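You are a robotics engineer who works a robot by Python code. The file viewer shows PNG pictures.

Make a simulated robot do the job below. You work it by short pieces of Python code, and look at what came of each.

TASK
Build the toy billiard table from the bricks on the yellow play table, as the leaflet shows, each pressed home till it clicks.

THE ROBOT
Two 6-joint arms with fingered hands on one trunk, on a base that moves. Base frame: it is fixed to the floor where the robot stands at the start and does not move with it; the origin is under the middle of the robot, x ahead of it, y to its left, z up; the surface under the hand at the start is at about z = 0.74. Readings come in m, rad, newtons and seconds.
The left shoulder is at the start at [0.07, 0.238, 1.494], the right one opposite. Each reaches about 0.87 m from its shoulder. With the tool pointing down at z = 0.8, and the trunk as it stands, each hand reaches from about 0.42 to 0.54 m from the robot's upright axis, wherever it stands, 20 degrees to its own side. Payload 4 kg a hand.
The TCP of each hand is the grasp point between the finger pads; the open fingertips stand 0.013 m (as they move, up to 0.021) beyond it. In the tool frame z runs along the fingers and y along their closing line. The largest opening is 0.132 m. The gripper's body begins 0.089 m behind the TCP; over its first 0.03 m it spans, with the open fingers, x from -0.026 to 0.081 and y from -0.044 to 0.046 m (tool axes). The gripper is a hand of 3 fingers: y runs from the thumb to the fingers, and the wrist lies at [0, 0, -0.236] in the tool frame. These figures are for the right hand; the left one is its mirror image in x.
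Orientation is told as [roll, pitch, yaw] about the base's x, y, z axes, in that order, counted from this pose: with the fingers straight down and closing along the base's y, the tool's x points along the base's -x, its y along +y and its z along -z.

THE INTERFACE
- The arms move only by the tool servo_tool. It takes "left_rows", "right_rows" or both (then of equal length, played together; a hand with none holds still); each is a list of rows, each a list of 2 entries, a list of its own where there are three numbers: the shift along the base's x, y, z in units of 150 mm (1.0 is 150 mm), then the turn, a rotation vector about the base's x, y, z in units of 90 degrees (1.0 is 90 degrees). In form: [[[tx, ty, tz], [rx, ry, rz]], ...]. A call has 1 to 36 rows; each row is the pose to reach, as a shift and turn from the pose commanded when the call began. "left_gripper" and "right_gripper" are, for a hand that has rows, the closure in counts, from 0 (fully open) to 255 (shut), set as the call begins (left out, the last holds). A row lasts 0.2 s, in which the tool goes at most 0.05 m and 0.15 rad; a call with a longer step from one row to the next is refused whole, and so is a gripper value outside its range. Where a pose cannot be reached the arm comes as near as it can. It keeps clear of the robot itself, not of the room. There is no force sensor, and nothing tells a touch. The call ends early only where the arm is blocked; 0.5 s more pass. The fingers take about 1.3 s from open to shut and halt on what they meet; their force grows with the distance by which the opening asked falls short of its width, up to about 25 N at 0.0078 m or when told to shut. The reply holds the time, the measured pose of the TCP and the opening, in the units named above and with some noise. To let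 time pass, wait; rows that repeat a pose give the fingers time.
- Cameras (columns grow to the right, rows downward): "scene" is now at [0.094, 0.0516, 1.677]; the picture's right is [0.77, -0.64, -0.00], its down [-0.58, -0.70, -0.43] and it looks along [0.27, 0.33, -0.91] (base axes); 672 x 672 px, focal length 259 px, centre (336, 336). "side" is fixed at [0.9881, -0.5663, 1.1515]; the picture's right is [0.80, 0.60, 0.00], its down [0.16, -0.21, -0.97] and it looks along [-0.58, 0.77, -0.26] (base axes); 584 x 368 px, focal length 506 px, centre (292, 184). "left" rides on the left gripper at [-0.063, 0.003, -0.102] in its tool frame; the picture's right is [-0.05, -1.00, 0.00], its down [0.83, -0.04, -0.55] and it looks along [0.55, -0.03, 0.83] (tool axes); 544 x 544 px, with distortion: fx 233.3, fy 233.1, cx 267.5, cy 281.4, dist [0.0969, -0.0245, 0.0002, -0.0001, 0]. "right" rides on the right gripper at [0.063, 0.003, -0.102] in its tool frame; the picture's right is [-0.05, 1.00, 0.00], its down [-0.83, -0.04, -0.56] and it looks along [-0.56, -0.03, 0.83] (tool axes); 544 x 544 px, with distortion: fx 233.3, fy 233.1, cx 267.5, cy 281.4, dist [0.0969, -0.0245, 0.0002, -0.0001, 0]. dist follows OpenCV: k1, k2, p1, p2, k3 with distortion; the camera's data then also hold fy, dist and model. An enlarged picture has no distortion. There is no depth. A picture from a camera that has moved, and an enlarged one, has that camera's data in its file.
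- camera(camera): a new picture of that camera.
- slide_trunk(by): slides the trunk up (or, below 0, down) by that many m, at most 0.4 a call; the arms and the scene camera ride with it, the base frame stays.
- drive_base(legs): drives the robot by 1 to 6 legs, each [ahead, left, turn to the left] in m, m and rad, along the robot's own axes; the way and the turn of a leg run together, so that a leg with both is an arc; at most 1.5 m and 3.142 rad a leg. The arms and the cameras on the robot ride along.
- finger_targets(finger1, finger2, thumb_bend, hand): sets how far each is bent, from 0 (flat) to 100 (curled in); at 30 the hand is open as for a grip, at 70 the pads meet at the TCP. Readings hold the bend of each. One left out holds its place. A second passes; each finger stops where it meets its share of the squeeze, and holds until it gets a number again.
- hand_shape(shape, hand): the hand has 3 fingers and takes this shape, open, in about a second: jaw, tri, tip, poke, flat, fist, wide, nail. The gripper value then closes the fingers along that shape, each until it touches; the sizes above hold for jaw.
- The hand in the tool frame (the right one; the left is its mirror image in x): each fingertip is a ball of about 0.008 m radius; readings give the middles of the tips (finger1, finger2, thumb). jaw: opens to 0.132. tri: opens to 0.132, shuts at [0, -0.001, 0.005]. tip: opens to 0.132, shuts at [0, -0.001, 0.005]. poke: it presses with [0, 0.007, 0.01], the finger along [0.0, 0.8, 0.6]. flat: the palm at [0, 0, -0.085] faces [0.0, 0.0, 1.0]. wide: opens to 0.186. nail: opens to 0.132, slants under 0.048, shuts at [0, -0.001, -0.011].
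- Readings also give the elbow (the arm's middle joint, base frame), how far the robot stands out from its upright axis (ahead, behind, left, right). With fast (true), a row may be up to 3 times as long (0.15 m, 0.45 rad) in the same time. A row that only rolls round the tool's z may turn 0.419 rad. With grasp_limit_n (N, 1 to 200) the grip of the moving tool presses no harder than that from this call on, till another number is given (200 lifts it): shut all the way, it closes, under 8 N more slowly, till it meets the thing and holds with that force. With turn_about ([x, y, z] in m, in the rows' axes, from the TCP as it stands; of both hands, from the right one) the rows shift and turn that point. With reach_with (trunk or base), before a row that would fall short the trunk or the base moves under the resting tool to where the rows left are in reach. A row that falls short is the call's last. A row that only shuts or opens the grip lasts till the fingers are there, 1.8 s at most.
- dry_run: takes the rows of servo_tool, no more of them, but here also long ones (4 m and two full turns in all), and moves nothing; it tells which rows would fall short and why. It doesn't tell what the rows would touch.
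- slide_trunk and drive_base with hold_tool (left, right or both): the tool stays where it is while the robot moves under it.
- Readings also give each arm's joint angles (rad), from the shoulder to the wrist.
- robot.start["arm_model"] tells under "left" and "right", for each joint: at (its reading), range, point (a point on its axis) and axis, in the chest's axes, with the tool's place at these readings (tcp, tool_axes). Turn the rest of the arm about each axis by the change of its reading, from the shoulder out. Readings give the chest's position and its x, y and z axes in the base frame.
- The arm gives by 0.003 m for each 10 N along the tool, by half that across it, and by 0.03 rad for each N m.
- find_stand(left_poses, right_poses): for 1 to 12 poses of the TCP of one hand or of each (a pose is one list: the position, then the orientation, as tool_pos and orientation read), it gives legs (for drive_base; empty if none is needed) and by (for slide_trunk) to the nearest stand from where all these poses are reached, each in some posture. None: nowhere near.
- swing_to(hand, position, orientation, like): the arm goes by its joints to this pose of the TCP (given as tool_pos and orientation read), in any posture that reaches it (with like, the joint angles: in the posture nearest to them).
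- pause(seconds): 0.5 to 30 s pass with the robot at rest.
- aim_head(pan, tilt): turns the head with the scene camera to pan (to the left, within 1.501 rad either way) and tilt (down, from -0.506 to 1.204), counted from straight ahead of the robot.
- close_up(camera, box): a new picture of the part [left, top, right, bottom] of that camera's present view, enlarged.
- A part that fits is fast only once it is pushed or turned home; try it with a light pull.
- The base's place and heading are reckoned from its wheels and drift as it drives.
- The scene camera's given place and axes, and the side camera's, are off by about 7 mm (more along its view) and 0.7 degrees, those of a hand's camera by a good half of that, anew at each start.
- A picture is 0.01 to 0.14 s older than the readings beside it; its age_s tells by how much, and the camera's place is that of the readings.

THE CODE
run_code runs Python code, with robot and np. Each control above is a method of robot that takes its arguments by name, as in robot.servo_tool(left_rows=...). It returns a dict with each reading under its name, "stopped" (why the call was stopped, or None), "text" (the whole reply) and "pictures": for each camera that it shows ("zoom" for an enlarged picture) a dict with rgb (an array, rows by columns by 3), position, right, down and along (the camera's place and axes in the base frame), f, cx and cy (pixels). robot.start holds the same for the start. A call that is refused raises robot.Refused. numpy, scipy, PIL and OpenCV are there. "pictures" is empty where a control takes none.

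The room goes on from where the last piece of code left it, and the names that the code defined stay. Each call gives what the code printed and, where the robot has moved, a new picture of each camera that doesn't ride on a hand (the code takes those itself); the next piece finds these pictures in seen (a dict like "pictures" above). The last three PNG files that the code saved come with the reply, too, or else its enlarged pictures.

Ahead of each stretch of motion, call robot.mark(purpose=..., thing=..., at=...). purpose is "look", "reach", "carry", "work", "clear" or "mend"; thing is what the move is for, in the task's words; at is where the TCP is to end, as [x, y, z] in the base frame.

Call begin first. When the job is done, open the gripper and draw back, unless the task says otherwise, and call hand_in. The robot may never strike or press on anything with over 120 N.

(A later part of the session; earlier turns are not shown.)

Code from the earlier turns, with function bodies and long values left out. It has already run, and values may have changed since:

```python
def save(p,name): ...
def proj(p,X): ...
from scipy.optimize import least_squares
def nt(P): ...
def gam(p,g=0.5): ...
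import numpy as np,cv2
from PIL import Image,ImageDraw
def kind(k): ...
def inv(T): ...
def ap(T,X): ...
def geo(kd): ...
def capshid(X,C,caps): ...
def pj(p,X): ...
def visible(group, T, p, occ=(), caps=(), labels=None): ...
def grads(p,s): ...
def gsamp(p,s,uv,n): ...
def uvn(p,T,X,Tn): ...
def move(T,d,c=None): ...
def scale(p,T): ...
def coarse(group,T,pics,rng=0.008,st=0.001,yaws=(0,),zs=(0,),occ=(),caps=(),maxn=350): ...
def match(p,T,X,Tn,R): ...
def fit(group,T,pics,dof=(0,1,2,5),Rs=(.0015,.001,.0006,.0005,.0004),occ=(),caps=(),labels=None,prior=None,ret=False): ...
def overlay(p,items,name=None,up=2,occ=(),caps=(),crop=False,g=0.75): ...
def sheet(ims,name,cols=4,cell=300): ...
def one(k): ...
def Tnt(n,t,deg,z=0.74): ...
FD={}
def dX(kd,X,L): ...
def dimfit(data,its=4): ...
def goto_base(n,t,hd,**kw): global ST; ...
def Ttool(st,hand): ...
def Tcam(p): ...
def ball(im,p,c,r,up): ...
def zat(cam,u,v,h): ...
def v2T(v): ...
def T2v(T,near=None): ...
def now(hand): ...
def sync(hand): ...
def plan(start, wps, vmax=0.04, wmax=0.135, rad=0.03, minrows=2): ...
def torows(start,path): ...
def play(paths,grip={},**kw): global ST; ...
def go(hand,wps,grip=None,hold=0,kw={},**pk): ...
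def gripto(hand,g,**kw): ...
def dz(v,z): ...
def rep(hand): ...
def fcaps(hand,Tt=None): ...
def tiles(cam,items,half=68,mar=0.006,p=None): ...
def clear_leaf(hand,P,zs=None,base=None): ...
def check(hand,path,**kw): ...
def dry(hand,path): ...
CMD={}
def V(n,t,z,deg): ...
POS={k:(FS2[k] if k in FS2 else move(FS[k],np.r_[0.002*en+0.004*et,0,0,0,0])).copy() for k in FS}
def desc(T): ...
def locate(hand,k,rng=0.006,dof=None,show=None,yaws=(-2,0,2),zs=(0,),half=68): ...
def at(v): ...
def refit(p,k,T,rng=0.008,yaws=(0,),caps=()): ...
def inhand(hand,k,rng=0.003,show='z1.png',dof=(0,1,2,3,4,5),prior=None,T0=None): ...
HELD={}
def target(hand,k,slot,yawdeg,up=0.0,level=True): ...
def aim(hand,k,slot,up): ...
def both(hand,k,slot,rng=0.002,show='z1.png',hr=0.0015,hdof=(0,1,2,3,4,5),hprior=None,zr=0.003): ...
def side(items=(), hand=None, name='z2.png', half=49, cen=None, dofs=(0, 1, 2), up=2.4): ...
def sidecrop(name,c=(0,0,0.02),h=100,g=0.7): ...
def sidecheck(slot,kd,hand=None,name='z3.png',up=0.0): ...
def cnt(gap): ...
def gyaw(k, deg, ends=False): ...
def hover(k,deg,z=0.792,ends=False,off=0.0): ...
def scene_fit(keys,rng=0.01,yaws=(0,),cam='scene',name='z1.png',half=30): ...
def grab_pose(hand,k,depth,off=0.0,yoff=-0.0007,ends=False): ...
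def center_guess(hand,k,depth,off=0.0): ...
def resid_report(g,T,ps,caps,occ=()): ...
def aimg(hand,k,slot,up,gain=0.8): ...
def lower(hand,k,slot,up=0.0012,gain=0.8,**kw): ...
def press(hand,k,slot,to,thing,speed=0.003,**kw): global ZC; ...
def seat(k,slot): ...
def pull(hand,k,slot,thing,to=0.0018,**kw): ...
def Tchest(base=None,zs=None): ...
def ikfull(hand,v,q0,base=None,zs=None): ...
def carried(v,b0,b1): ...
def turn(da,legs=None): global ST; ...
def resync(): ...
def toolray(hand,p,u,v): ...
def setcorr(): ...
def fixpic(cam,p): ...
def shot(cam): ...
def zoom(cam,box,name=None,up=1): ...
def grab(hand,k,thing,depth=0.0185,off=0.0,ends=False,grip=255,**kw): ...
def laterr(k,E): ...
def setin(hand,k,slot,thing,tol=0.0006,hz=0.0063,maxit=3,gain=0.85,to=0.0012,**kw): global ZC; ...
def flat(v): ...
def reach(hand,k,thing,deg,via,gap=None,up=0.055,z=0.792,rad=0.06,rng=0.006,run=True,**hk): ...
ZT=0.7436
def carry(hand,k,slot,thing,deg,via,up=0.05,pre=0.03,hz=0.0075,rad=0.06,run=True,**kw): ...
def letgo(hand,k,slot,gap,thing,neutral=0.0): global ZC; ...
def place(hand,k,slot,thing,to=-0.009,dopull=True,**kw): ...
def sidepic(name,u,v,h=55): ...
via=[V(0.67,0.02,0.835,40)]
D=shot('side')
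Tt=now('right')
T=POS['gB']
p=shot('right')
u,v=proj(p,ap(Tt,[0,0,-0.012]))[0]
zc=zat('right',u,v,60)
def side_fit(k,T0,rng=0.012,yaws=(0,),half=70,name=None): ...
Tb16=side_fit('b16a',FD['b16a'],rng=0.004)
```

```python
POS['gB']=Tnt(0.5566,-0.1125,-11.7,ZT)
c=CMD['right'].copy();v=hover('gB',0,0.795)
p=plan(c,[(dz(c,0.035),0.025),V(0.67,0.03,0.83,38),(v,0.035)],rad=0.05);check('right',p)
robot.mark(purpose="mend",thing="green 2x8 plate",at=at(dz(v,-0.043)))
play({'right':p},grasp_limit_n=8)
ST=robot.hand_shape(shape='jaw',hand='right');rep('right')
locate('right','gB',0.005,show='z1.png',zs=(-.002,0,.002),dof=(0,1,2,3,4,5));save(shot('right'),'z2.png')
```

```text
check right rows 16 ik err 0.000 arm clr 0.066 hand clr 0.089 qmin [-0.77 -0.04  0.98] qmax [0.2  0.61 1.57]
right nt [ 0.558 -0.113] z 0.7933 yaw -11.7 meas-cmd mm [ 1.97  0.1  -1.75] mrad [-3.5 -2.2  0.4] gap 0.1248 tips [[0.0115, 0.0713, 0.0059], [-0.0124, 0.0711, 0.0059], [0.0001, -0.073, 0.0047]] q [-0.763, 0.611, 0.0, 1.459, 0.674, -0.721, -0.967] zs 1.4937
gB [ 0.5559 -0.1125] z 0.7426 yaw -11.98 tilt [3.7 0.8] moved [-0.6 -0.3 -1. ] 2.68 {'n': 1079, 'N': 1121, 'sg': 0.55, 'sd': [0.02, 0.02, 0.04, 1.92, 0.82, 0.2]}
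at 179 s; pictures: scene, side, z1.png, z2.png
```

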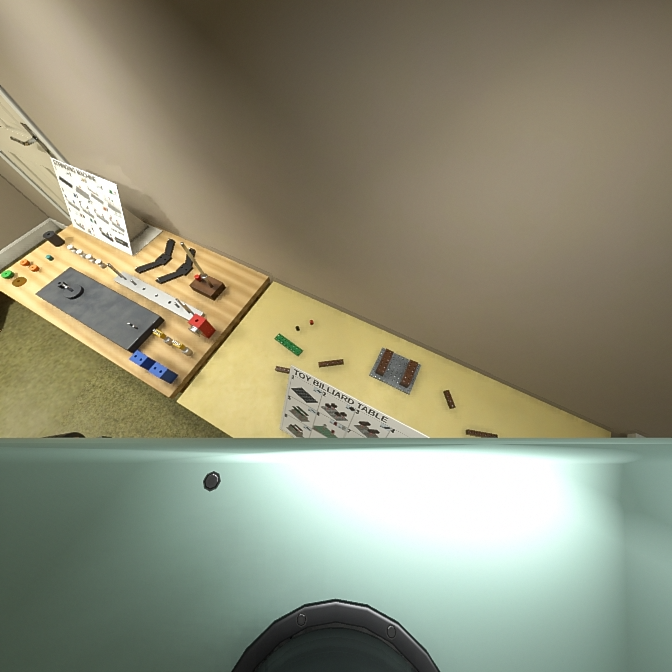

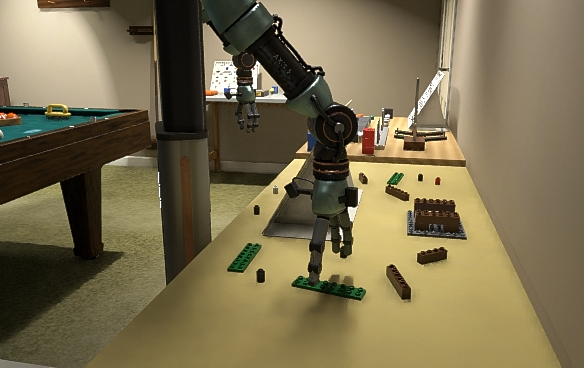

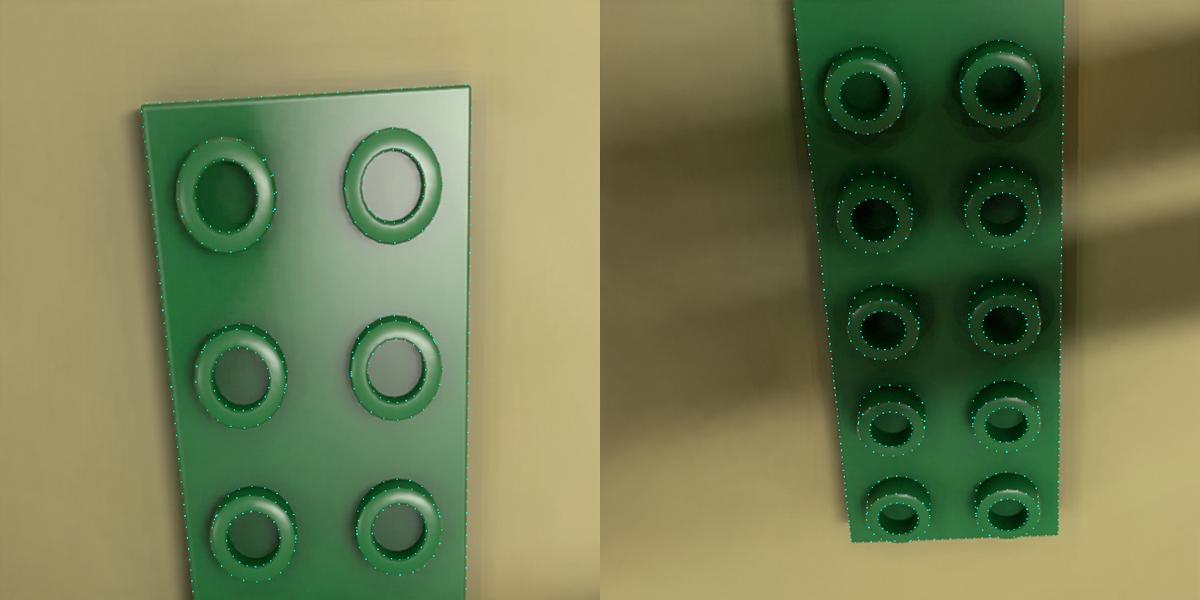

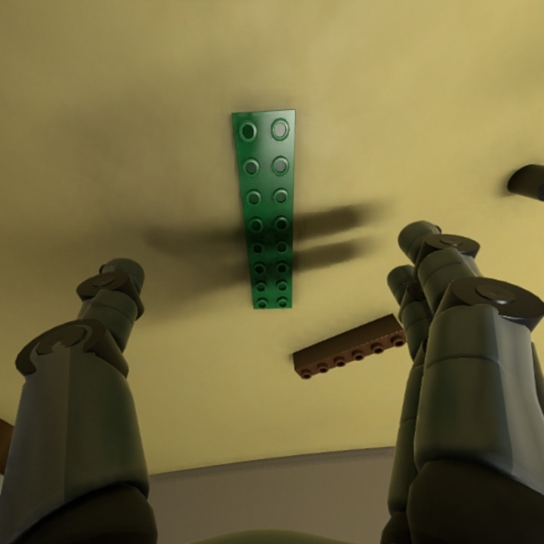

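```python
def relk(hand,k):
    H=inv(now(hand))@POS[k];print('  part in tool: mm',(H[:3,3]*1e3).round(2),'up mrad',(H[:2,2]*1e3).round(1),'yaw %.2f'%np.degrees(np.arctan2(H[1,0],-H[0,0])));return H
v=grab_pose('right','gB',0.0068,yoff=-0.0005);v[3]=0.008
robot.mark(purpose="mend",thing="green 2x8 plate",at=at(v))
go('right',[(dz(v,0.014),0.006),(v,0.005)],grip=cnt(0.040),rad=0.004,hold=1,kw=dict(grasp_limit_n=10));rep('right')
locate('right','gB',0.003,show='z1.png',zs=(-.002,0,.002),dof=(0,1,2,3,4,5));relk('right','gB')
u,v_=proj(seen['side'],POS['gB'][:3,3])[0];sidepic('z2.png',u,v_-8,49)
p=shot('right');u,v_=proj(p,ap(now('right'),[0,0,0]))[0];gam(zat('right',u,v_,100),.6).resize((1000,1000),Image.BICUBIC).save('z3.png')
```

```text
right nt [ 0.556 -0.109] z 0.7536 yaw -11.9 meas-cmd mm [1.02 3.26 2.47] mrad [ 0.2 -4.6  1.9] gap 0.0379 tips [[0.0114, 0.0239, 0.004], [-0.0114, 0.0231, 0.0044], [-0.0005, -0.0238, 0.0022]] q [-0.628, 0.51, 0.0, 1.243, 0.7, -0.663, -1.136] zs 1.4943
gB [ 0.5559 -0.1101] z 0.7448 yaw -11.99 tilt [1.1 0.8] moved [-0.9  2.2  2.2] 2.53 {'n': 1074, 'N': 1097, 'sg': 0.51, 'sd': [0.01, 0.01, 0.02, 1.34, 0.53, 0.17]}
  part in tool: mm [ 0.24 -1.49  8.76] up mrad [-5.5  9.3] yaw -0.10
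at 182 s; pictures: scene, side, z1.png, z2.png, z3.png
```

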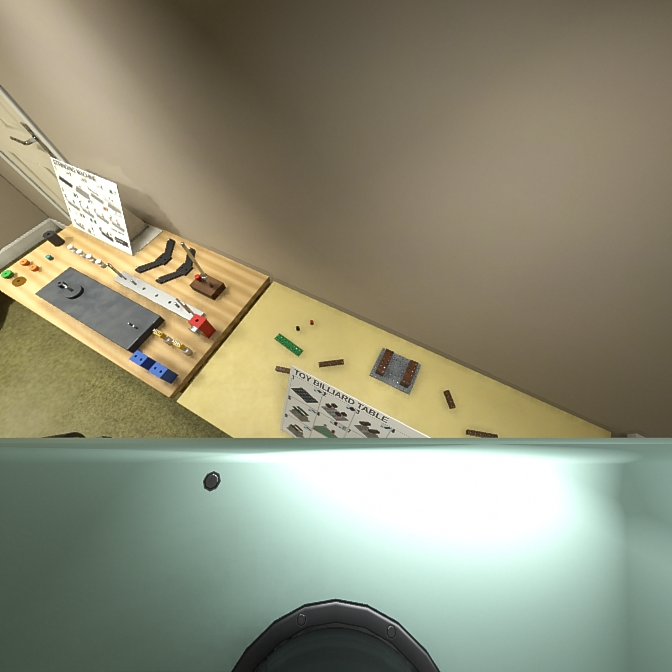

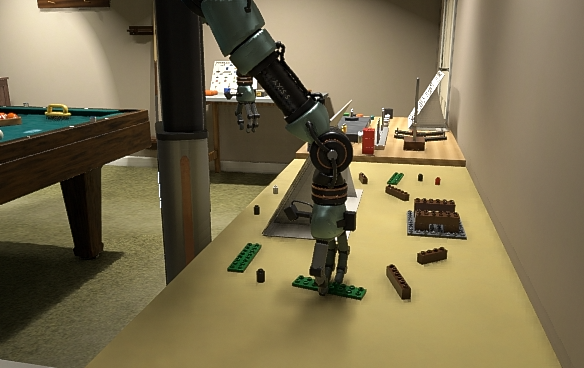

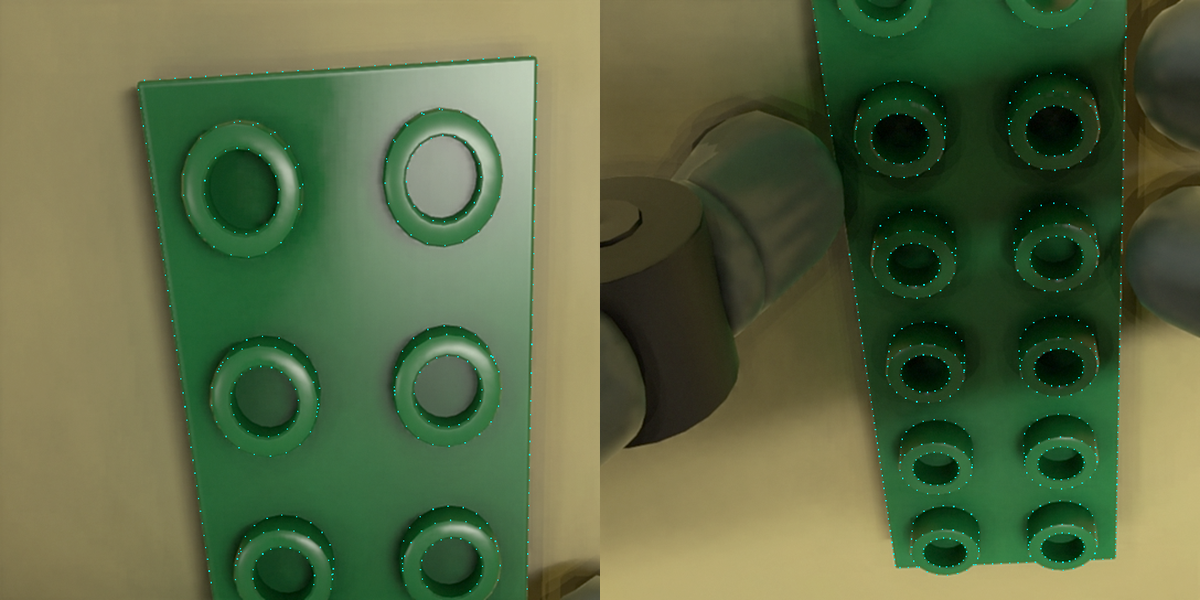

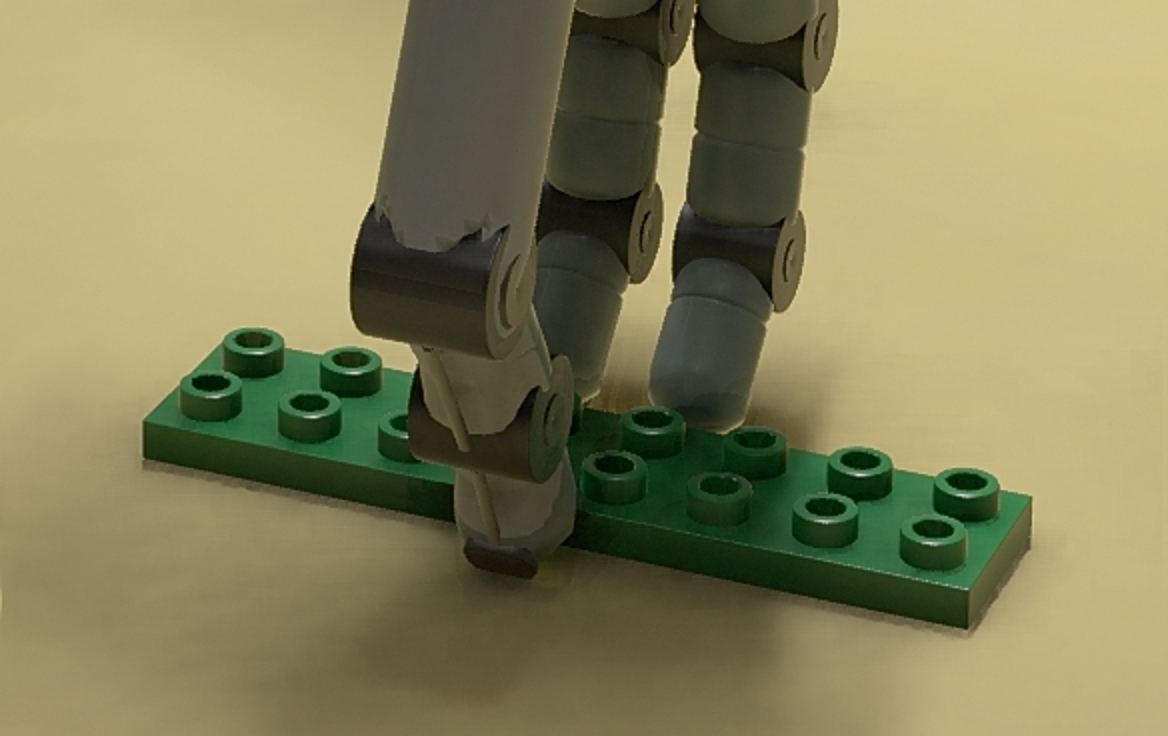

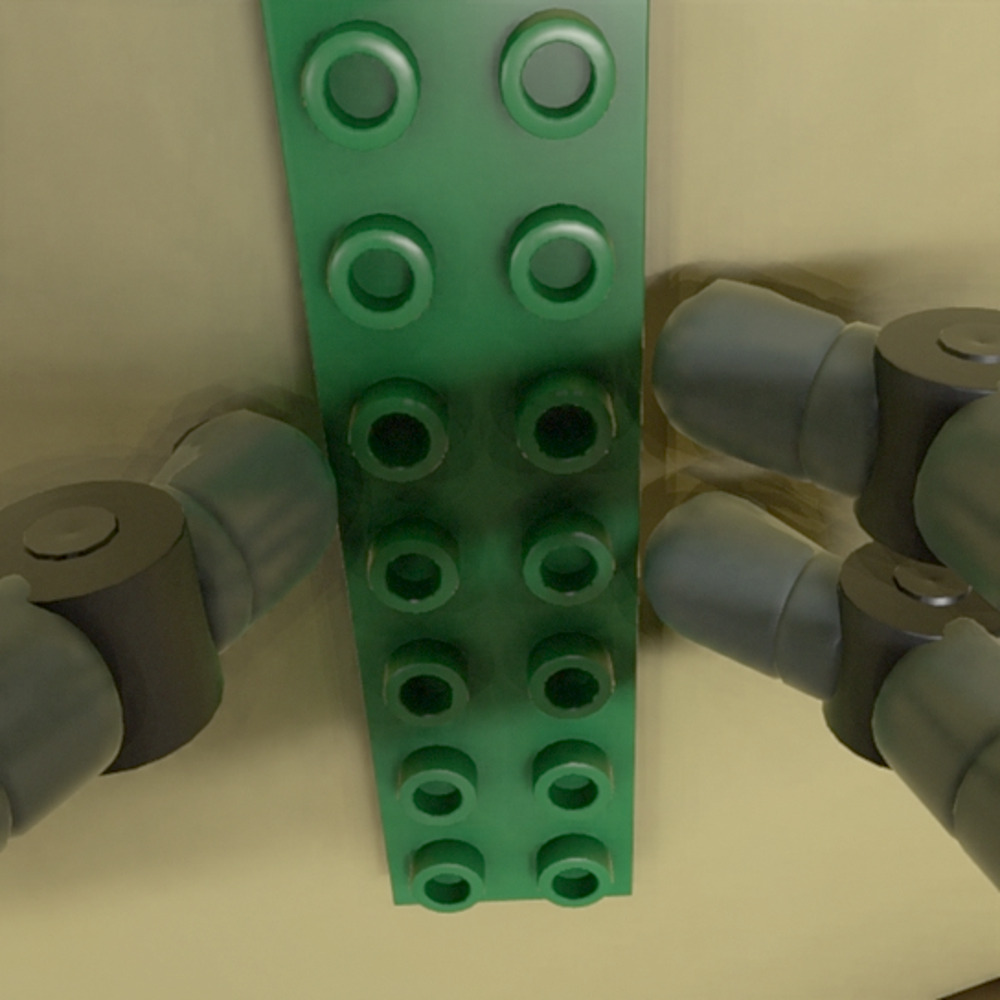

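```python
v=dz(CMD['right'],0.0028);v[3]=0.02
go('right',[(v,0.003)],hold=1);rep('right')
locate('right','gB',0.002,show=None,zs=(-.002,0,.002),dof=(0,1,2,3,4,5));relk('right','gB')
u,v_=proj(seen['side'],POS['gB'][:3,3])[0];sidepic('z2.png',u,v_-8,49)
p=shot('right');u,v_=proj(p,ap(now('right'),[0,0,0]))[0];gam(zat('right',u,v_,100),.6).resize((1000,1000),Image.BICUBIC).save('z3.png')
```

```text
right nt [ 0.556 -0.111] z 0.7537 yaw -11.9 meas-cmd mm [ 2.06  1.   -0.24] mrad [-7.8  0.1  2.5] gap 0.0391 tips [[0.0124, 0.0275, 0.0052], [-0.011, 0.0267, 0.0051], [-0.0001, -0.0267, 0.003]] q [-0.635, 0.517, 0.0, 1.248, 0.716, -0.663, -1.143] zs 1.4941
gB [ 0.5568 -0.1107] z 0.7436 yaw -12.01 tilt [2.3 1. ] moved [ 1.  -0.2 -1.2] 2.48 {'n': 1086, 'N': 1112, 'sg': 0.53, 'sd': [0.01, 0.01, 0.03, 1.44, 0.57, 0.18]}
  part in tool: mm [-0.24  0.45 10.03] up mrad [-1.9 13.7] yaw -0.16
at 183 s; pictures: scene, side, z2.png, z3.png
```

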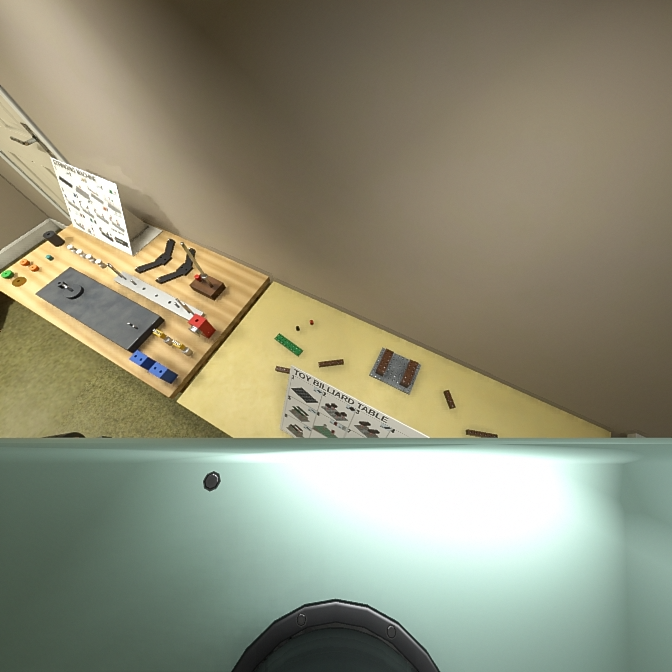

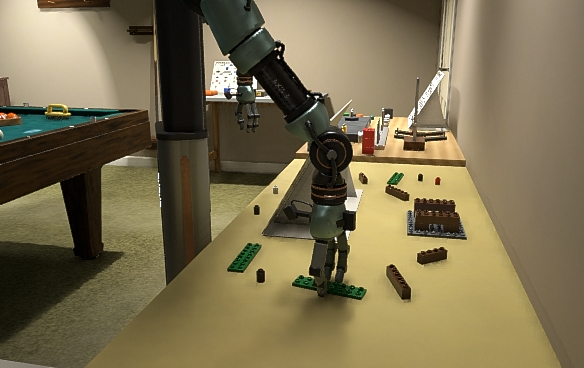

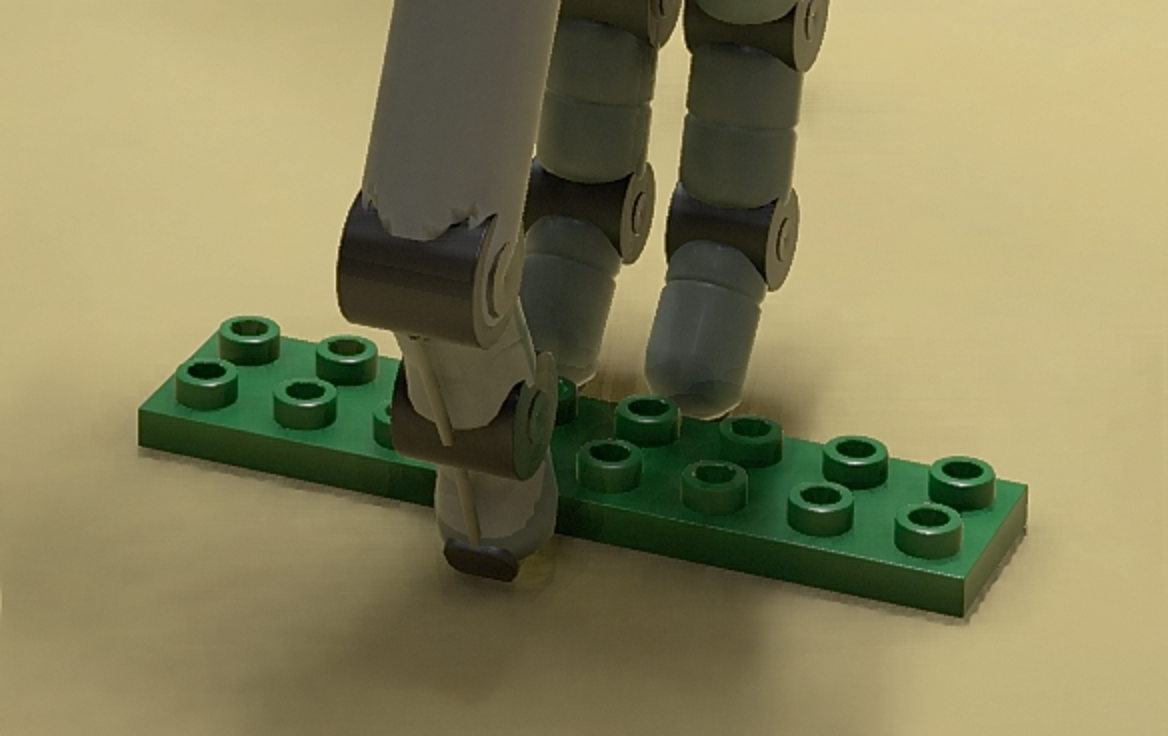

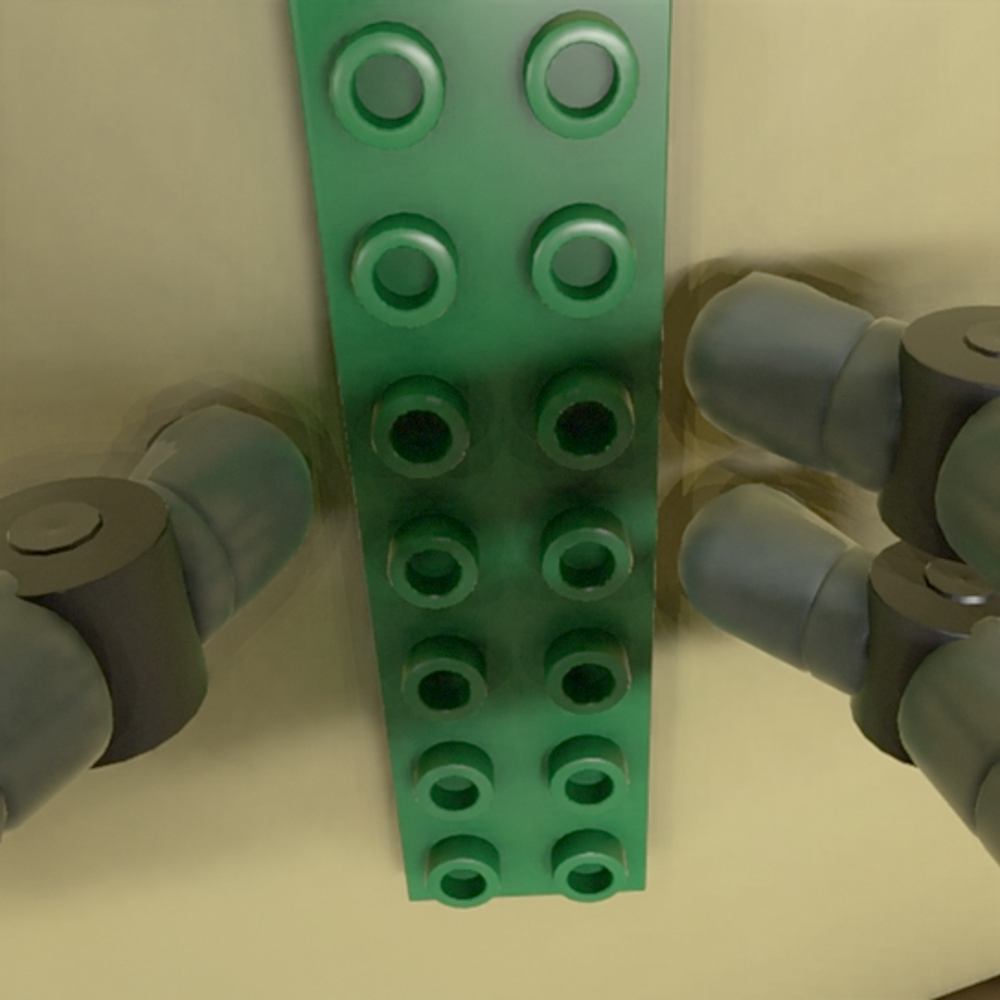

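```python
gripto('right',255,grasp_limit_n=10);rep('right')
HELD['right']=inv(now('right'))@POS['gB']
inhand('right','gB',rng=0.002,show=None)
u,v_=proj(seen['side'],POS['gB'][:3,3])[0];sidepic('z2.png',u,v_-8,49)
p=shot('right');u,v_=proj(p,ap(now('right'),[0,0,0]))[0];gam(zat('right',u,v_,100),.6).resize((1000,1000),Image.BICUBIC).save('z3.png')
```

```text
right nt [ 0.556 -0.111] z 0.7537 yaw -11.9 meas-cmd mm [ 1.72  0.75 -0.17] mrad [-7.7  0.6  1.9] gap 0.0297 tips [[0.0122, 0.0198, 0.0053], [-0.012, 0.021, 0.0041], [-0.0002, -0.0231, 0.0031]] q [-0.637, 0.517, 0.0, 1.248, 0.717, -0.663, -1.143] zs 1.4941
in hand gB pos mm [-0.83 -2.17 10.81] up in tool mrad [ 3.2 27.7] yaw -2.05 1.23 {'n': 709, 'N': 1074, 'sg': 1.27, 'sd': [0.05, 0.04, 0.09, 4.2, 1.76, 0.57]} | world [ 0.5564 -0.1135] z 0.7429 yaw -13.94 tilt [ 0.6 15.6]
at 184 s; pictures: scene, side, z2.png, z3.png
```

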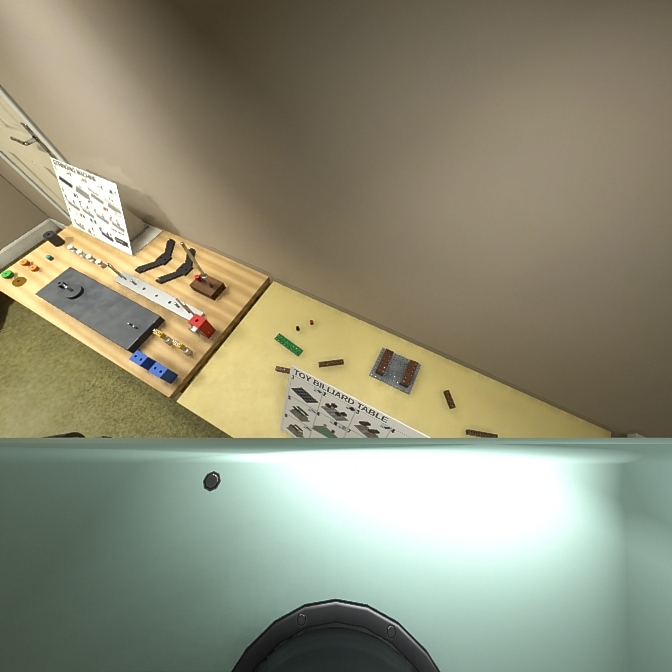

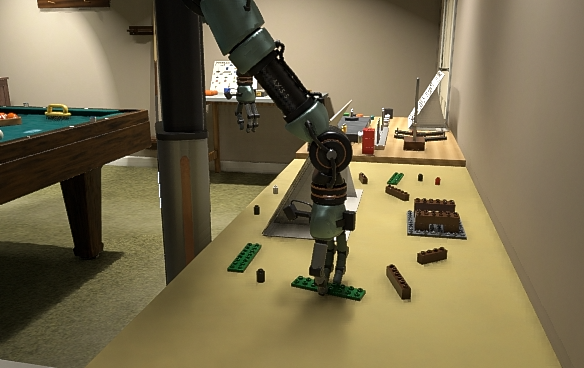

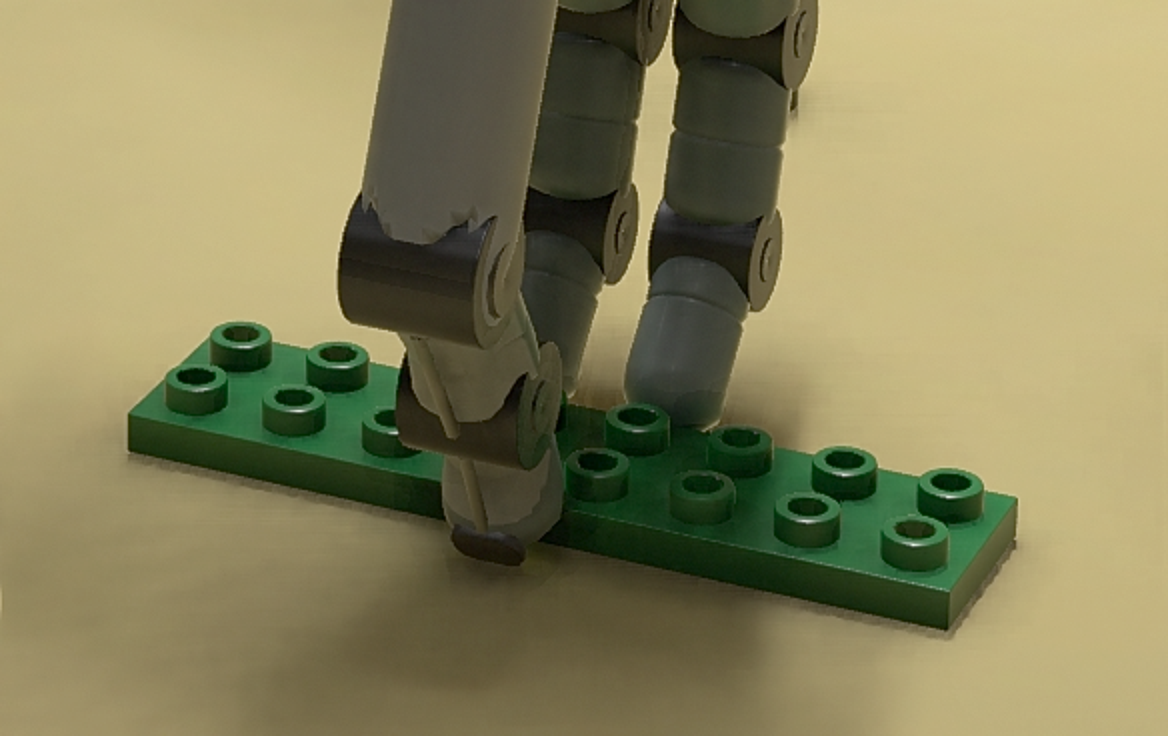

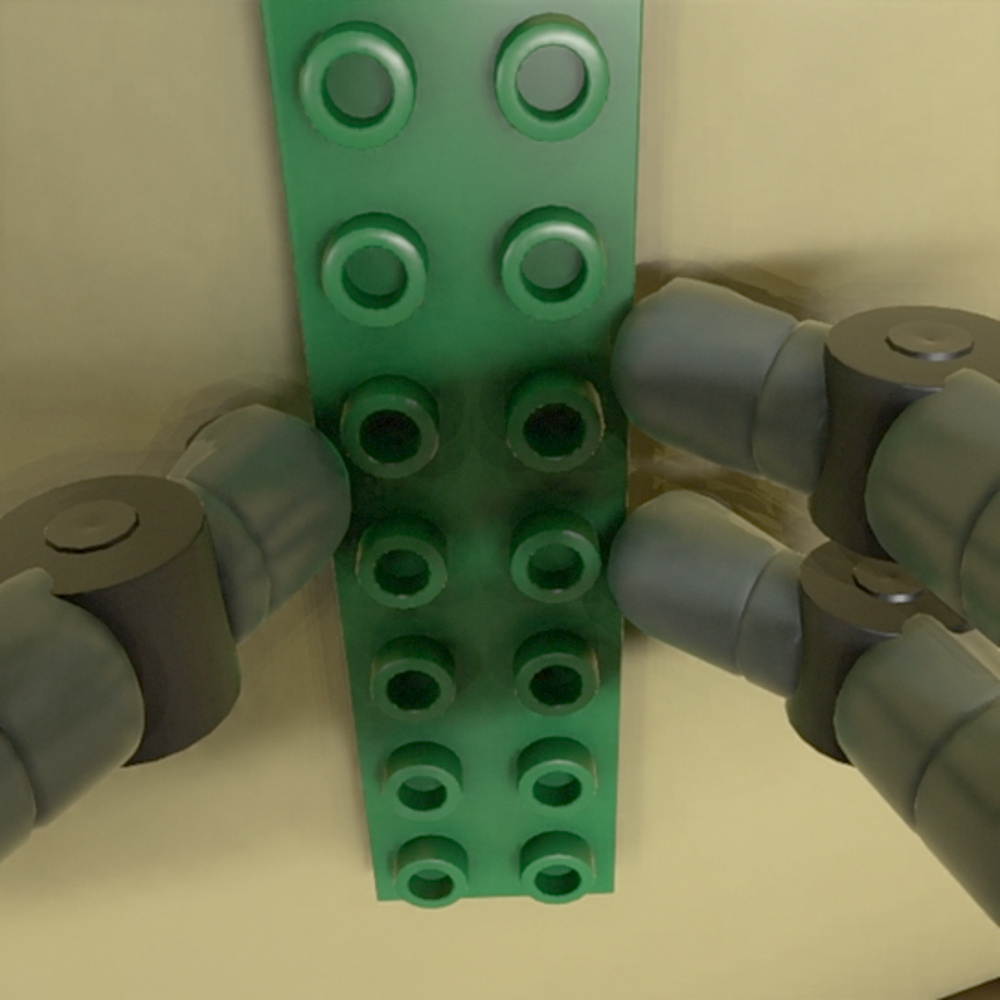

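```python
Tt=now('right');caps=fcaps('right',Tt)
inhand('right','gB',rng=0.002,show=None);Th=Tt@HELD['right']
p=shot('right');u,v_=proj(p,ap(Tt,[0,0,0]))[0];ph=zat('right',u,v_,70)
D=shot('side');u,v_=proj(D,POS['gB'][:3,3])[0];ps=zat('side',u,v_-8,49)
Ts=Tnt(0.555,-0.1145,-12.5,0.74);Ts,s=coarse(one('gB'),Ts,[ps],rng=0.004,st=.0005,yaws=np.radians([-2,-1,0,1,2]));Ts,i=fit(one('gB'),Ts,[ps],dof=(0,1,5));print(desc(Ts),i)
Th2,i=fit(one('gB'),Th,[ph],dof=(0,1,5),caps=caps);print(desc(Th2),i)
a=overlay(ph,[(one('gB'),Th2)],up=2,caps=caps,g=.55);a.save('z1.png');b=overlay(ps,[(one('gB'),Ts)],up=2,g=.6);b.save('z2.png');print(a.size,b.size,ph['f'],ps['f'])
```

```text
in hand gB pos mm [-0.18 -2.68 10.02] up in tool mrad [-1.7 12.9] yaw -1.12 1.75 {'n': 1049, 'N': 1079, 'sg': 0.5, 'sd': [0.01, 0.01, 0.02, 1.35, 0.52, 0.17]} | world [ 0.5557 -0.1138] z 0.7437 yaw -13.01 tilt [2.4 0.1]
[ 0.5546 -0.114 ] z 0.7400 yaw -12.54 tilt [0. 0.] {'n': 985, 'N': 1223, 'sg': 0.74, 'sd': [0.04, 0.04, 0.0, 0.0, 0.0, 1.02]}
[ 0.5557 -0.1138] z 0.7437 yaw -13.00 tilt [2.4 0.1] {'n': 640, 'N': 671, 'sg': 0.42, 'sd': [0.01, 0.01, 0.0, 0.0, 0.0, 0.3]}
(1088, 1088) (1168, 736) 913.8 3012.6
at 184 s; pictures: z1.png, z2.png
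```

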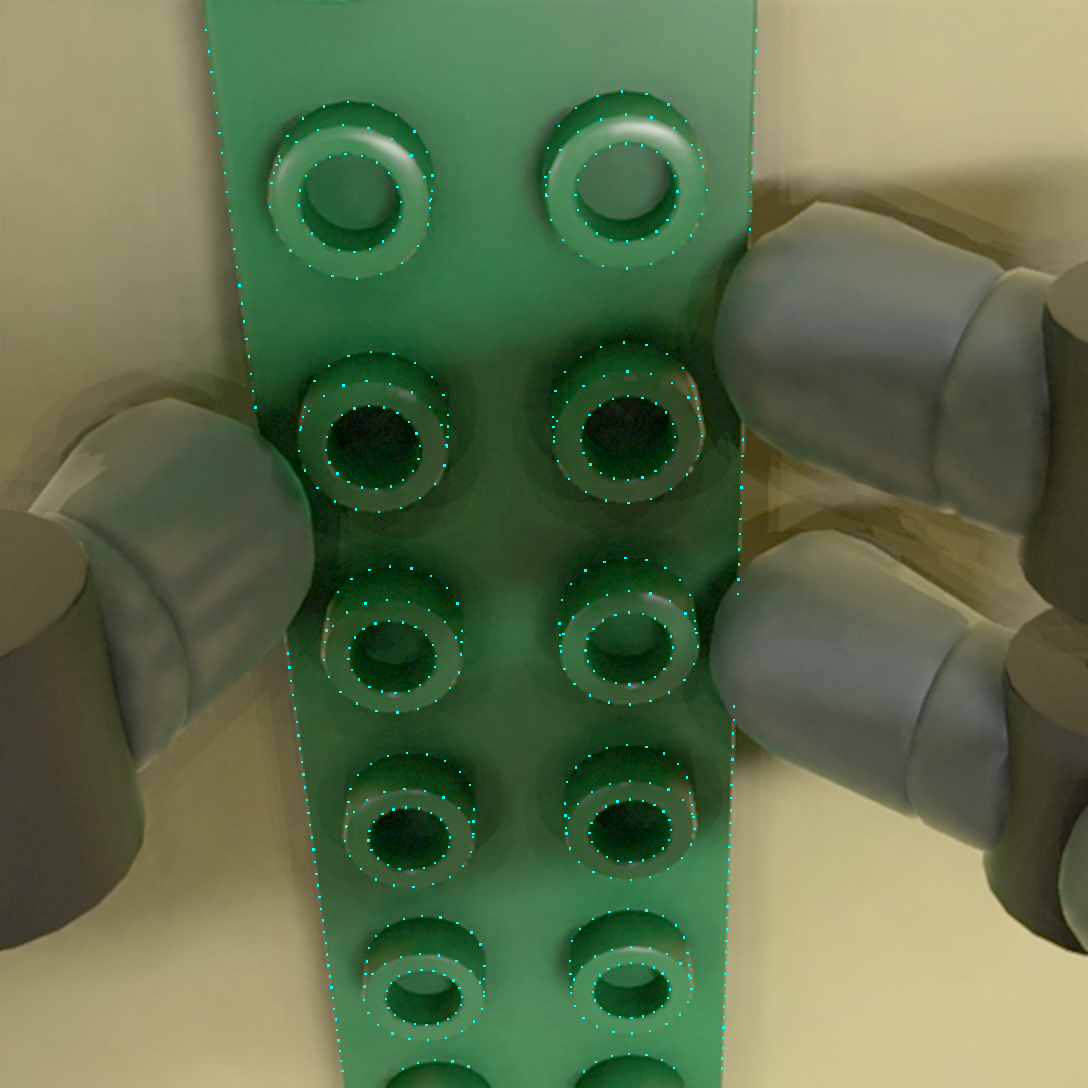

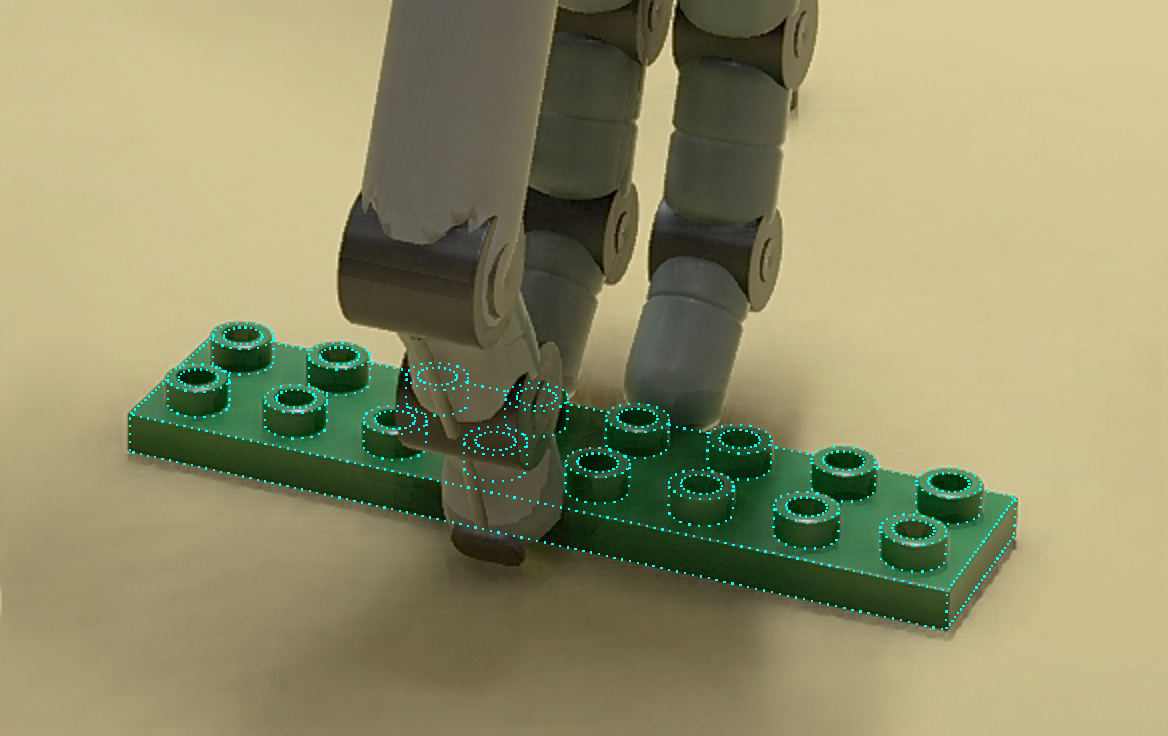

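```python
def rays(p,T,uvs,up=2):
    o=[]
    for u,v in uvs:
        u=(u+.5)/up-.5;v=(v+.5)/up-.5;d=p['along']+(u-p['cx'])/p['f']*p['right']+(v-p['cy'])/p['f']*p['down'];d/=np.linalg.norm(d)
        o.append((ap(inv(T),p['position']),T[:3,:3].T@d))
    return o
def sph(R,c0):
    f=lambda x:[np.linalg.norm(np.cross(x[:3]-o,d))-x[3] for o,d in R]
    s=least_squares(f,[*c0,.008]);print((s.x*1e3).round(2),(np.array(s.fun)*1e3).round(2))
sph(rays(ph,Th2,[(170,398),(240,418),(290,470),(313,540),(305,600)])+rays(ps,Ts,[(443,510),(448,525),(563,505),(558,525),(540,540)]),[0,-.022,.01])
sph(rays(ph,Th2,[(830,530),(770,552),(725,600),(710,655),(722,710),(760,745)])+rays(ps,Ts,[(624,385),(628,405),(727,395),(722,420),(712,428)]),[.012,.022,.01])
for t in ST['right_fingertips']:print((ap(inv(Th),ap(Tt,t))*1e3).round(1))
```

```text
[ -1.48 -21.6   10.51   9.21] [ 0.18  0.08 -0.17 -0.08  0.13 -0.21  0.11 -0.14  0.3  -0.19]
[ 9.19 21.45  9.84  7.88] [ 0.28 -0.2  -0.23 -0.01  0.28 -0.01  0.03 -0.06 -0.39  0.3  -0.  ]
[-12.8  22.2   5. ]
[11.3 23.8  6.2]
[  0.4 -20.5   6.7]
at 184 s; pictures: none, as the robot has not moved
```

```python
v=dz(CMD['right'],0.008);robot.mark(purpose="carry",thing="green 2x8 plate",at=at(v))
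go('right',[(v,0.005)],hold=2);rep('right');inhand('right','gB',rng=0.002,show=None)
ST=robot.pause(seconds=1.0);rep('right');inhand('right','gB',rng=0.001,show=None)
D=shot('side');u,v_=proj(D,POS['gB'][:3,3])[0];sidepic('z2.png',u,v_-12,49);
```

```text
right nt [ 0.557 -0.111] z 0.7623 yaw -11.9 meas-cmd mm [2.74 1.92 0.4 ] mrad [ 1.2 -8.6  1.7] gap 0.0058 tips [[0.0119, 0.0119, 0.0064], [-0.0119, 0.0106, 0.0054], [-0.0001, -0.0142, 0.0039]] q [-0.667, 0.534, 0.0, 1.293, 0.716, -0.663, -1.114] zs 1.4941
in hand gB pos mm [ 0.48 -4.49 14.94] up in tool mrad [62.8 -7.1] yaw -0.89 0.8 {'n': 490, 'N': 825, 'sg': 1.52, 'sd': [0.04, 0.08, 0.11, 7.17, 2.98, 1.36]} | world [ 0.5562 -0.1146] z 0.7473 yaw -12.87 tilt [-75.6 -13. ]
right nt [ 0.557 -0.11 ] z 0.7625 yaw -11.9 meas-cmd mm [2.65 2.05 0.62] mrad [ 2.1 -8.9  2.3] gap 0.0062 tips [[0.0124, 0.0105, 0.006], [-0.0123, 0.0103, 0.0044], [-0.0001, -0.0142, 0.0039]] q [-0.668, 0.534, 0.0, 1.295, 0.717, -0.661, -1.114] zs 1.4941
in hand gB pos mm [ 0.5  -4.67 15.92] up in tool mrad [70.9  9. ] yaw -1.32 0 {'n': 500, 'N': 796, 'sg': 1.44, 'sd': [0.04, 0.07, 0.11, 6.94, 2.87, 1.35]} | world [ 0.5562 -0.1146] z 0.7465 yaw -13.29 tilt [-80.7   3.6]
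at 187 s; pictures: scene, side, z2.png
```

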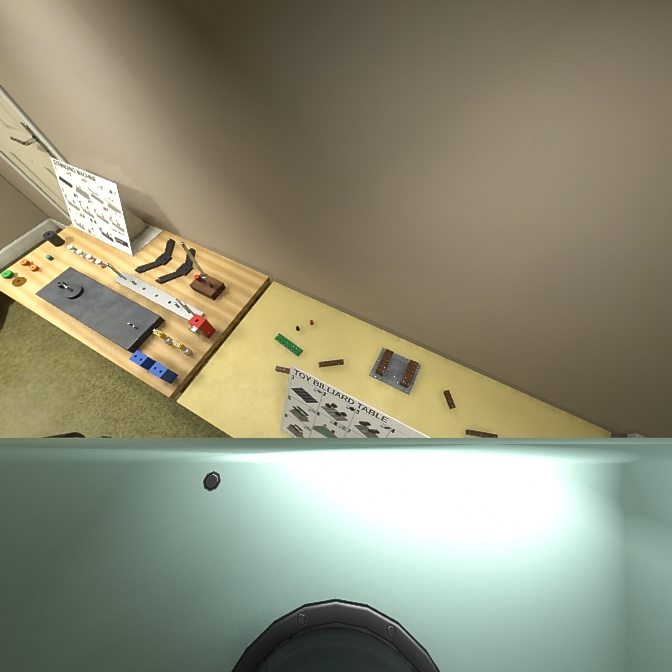

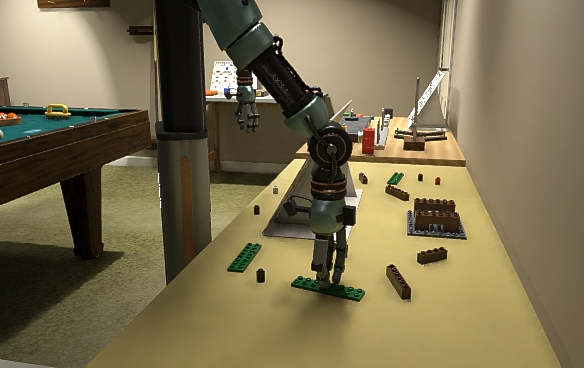

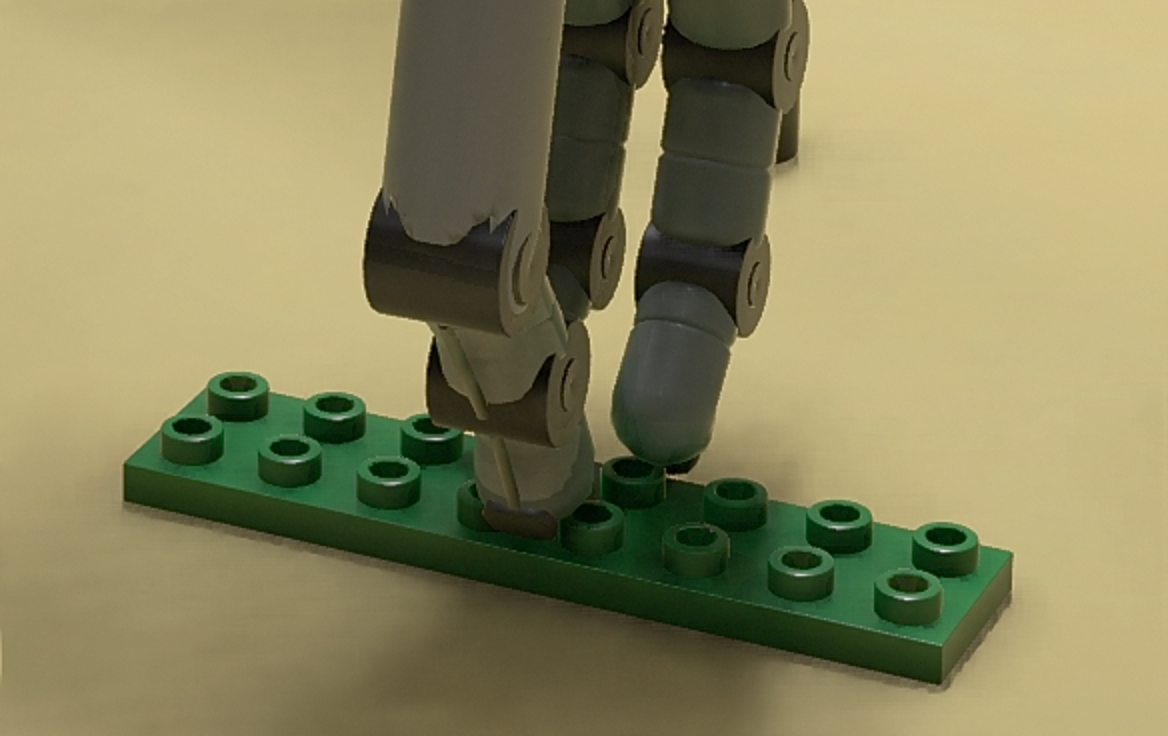

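```python
POS['gB']=Tnt(0.5557,-0.1138,-13.0,ZT)
c=CMD['right'].copy();v=hover('gB',77,0.776,ends=True)
p=plan(c,[(dz(c,0.004),0.002),(dz(flat(c),0.016),0.008),v],rad=0.004);check('right',p)
robot.mark(purpose="mend",thing="green 2x8 plate",at=at(dz(v,-0.023)))
play({'right':np.vstack([c[None],p,p[-1:]])},{'right':0});rep('right')
locate('right','gB',0.005,show='z1.png',zs=(-.002,0,.002),dof=(0,1,2,3,4,5));relk('right','gB');save(shot('right'),'z2.png')
D=shot('side');u,v_=proj(D,POS['gB'][:3,3])[0];sidepic('z3.png',u,v_-22,60);
```

```text
check right rows 17 ik err 0.000 arm clr 0.177 hand clr 0.147 qmin [-0.72  0.53  1.3 ] qmax [-0.67  0.57  1.38]
right nt [ 0.556 -0.115] z 0.7751 yaw 77.0 meas-cmd mm [ 0.42 -0.66 -0.92] mrad [-4.9 -4.2 -0. ] gap 0.1321 tips [[0.0121, 0.0738, 0.0064], [-0.0117, 0.0747, 0.0047], [0.0005, -0.0751, 0.0038]] q [-0.709, 0.565, 0.0, 1.363, 0.688, -0.686, -2.595] zs 1.4941
gB [ 0.5555 -0.1166] z 0.7433 yaw -13.63 tilt [2.1 3.6] moved [ 1.  -2.6 -0.3] 2.29 {'n': 1158, 'N': 1256, 'sg': 0.64, 'sd': [0.01, 0.02, 0.03, 1.46, 0.8, 0.41]}
  part in tool: mm [ 2.16 -0.   31.79] up mrad [-8.1 -6.1] yaw -90.63
at 192 s; pictures: scene, side, z1.png, z2.png, z3.png
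```

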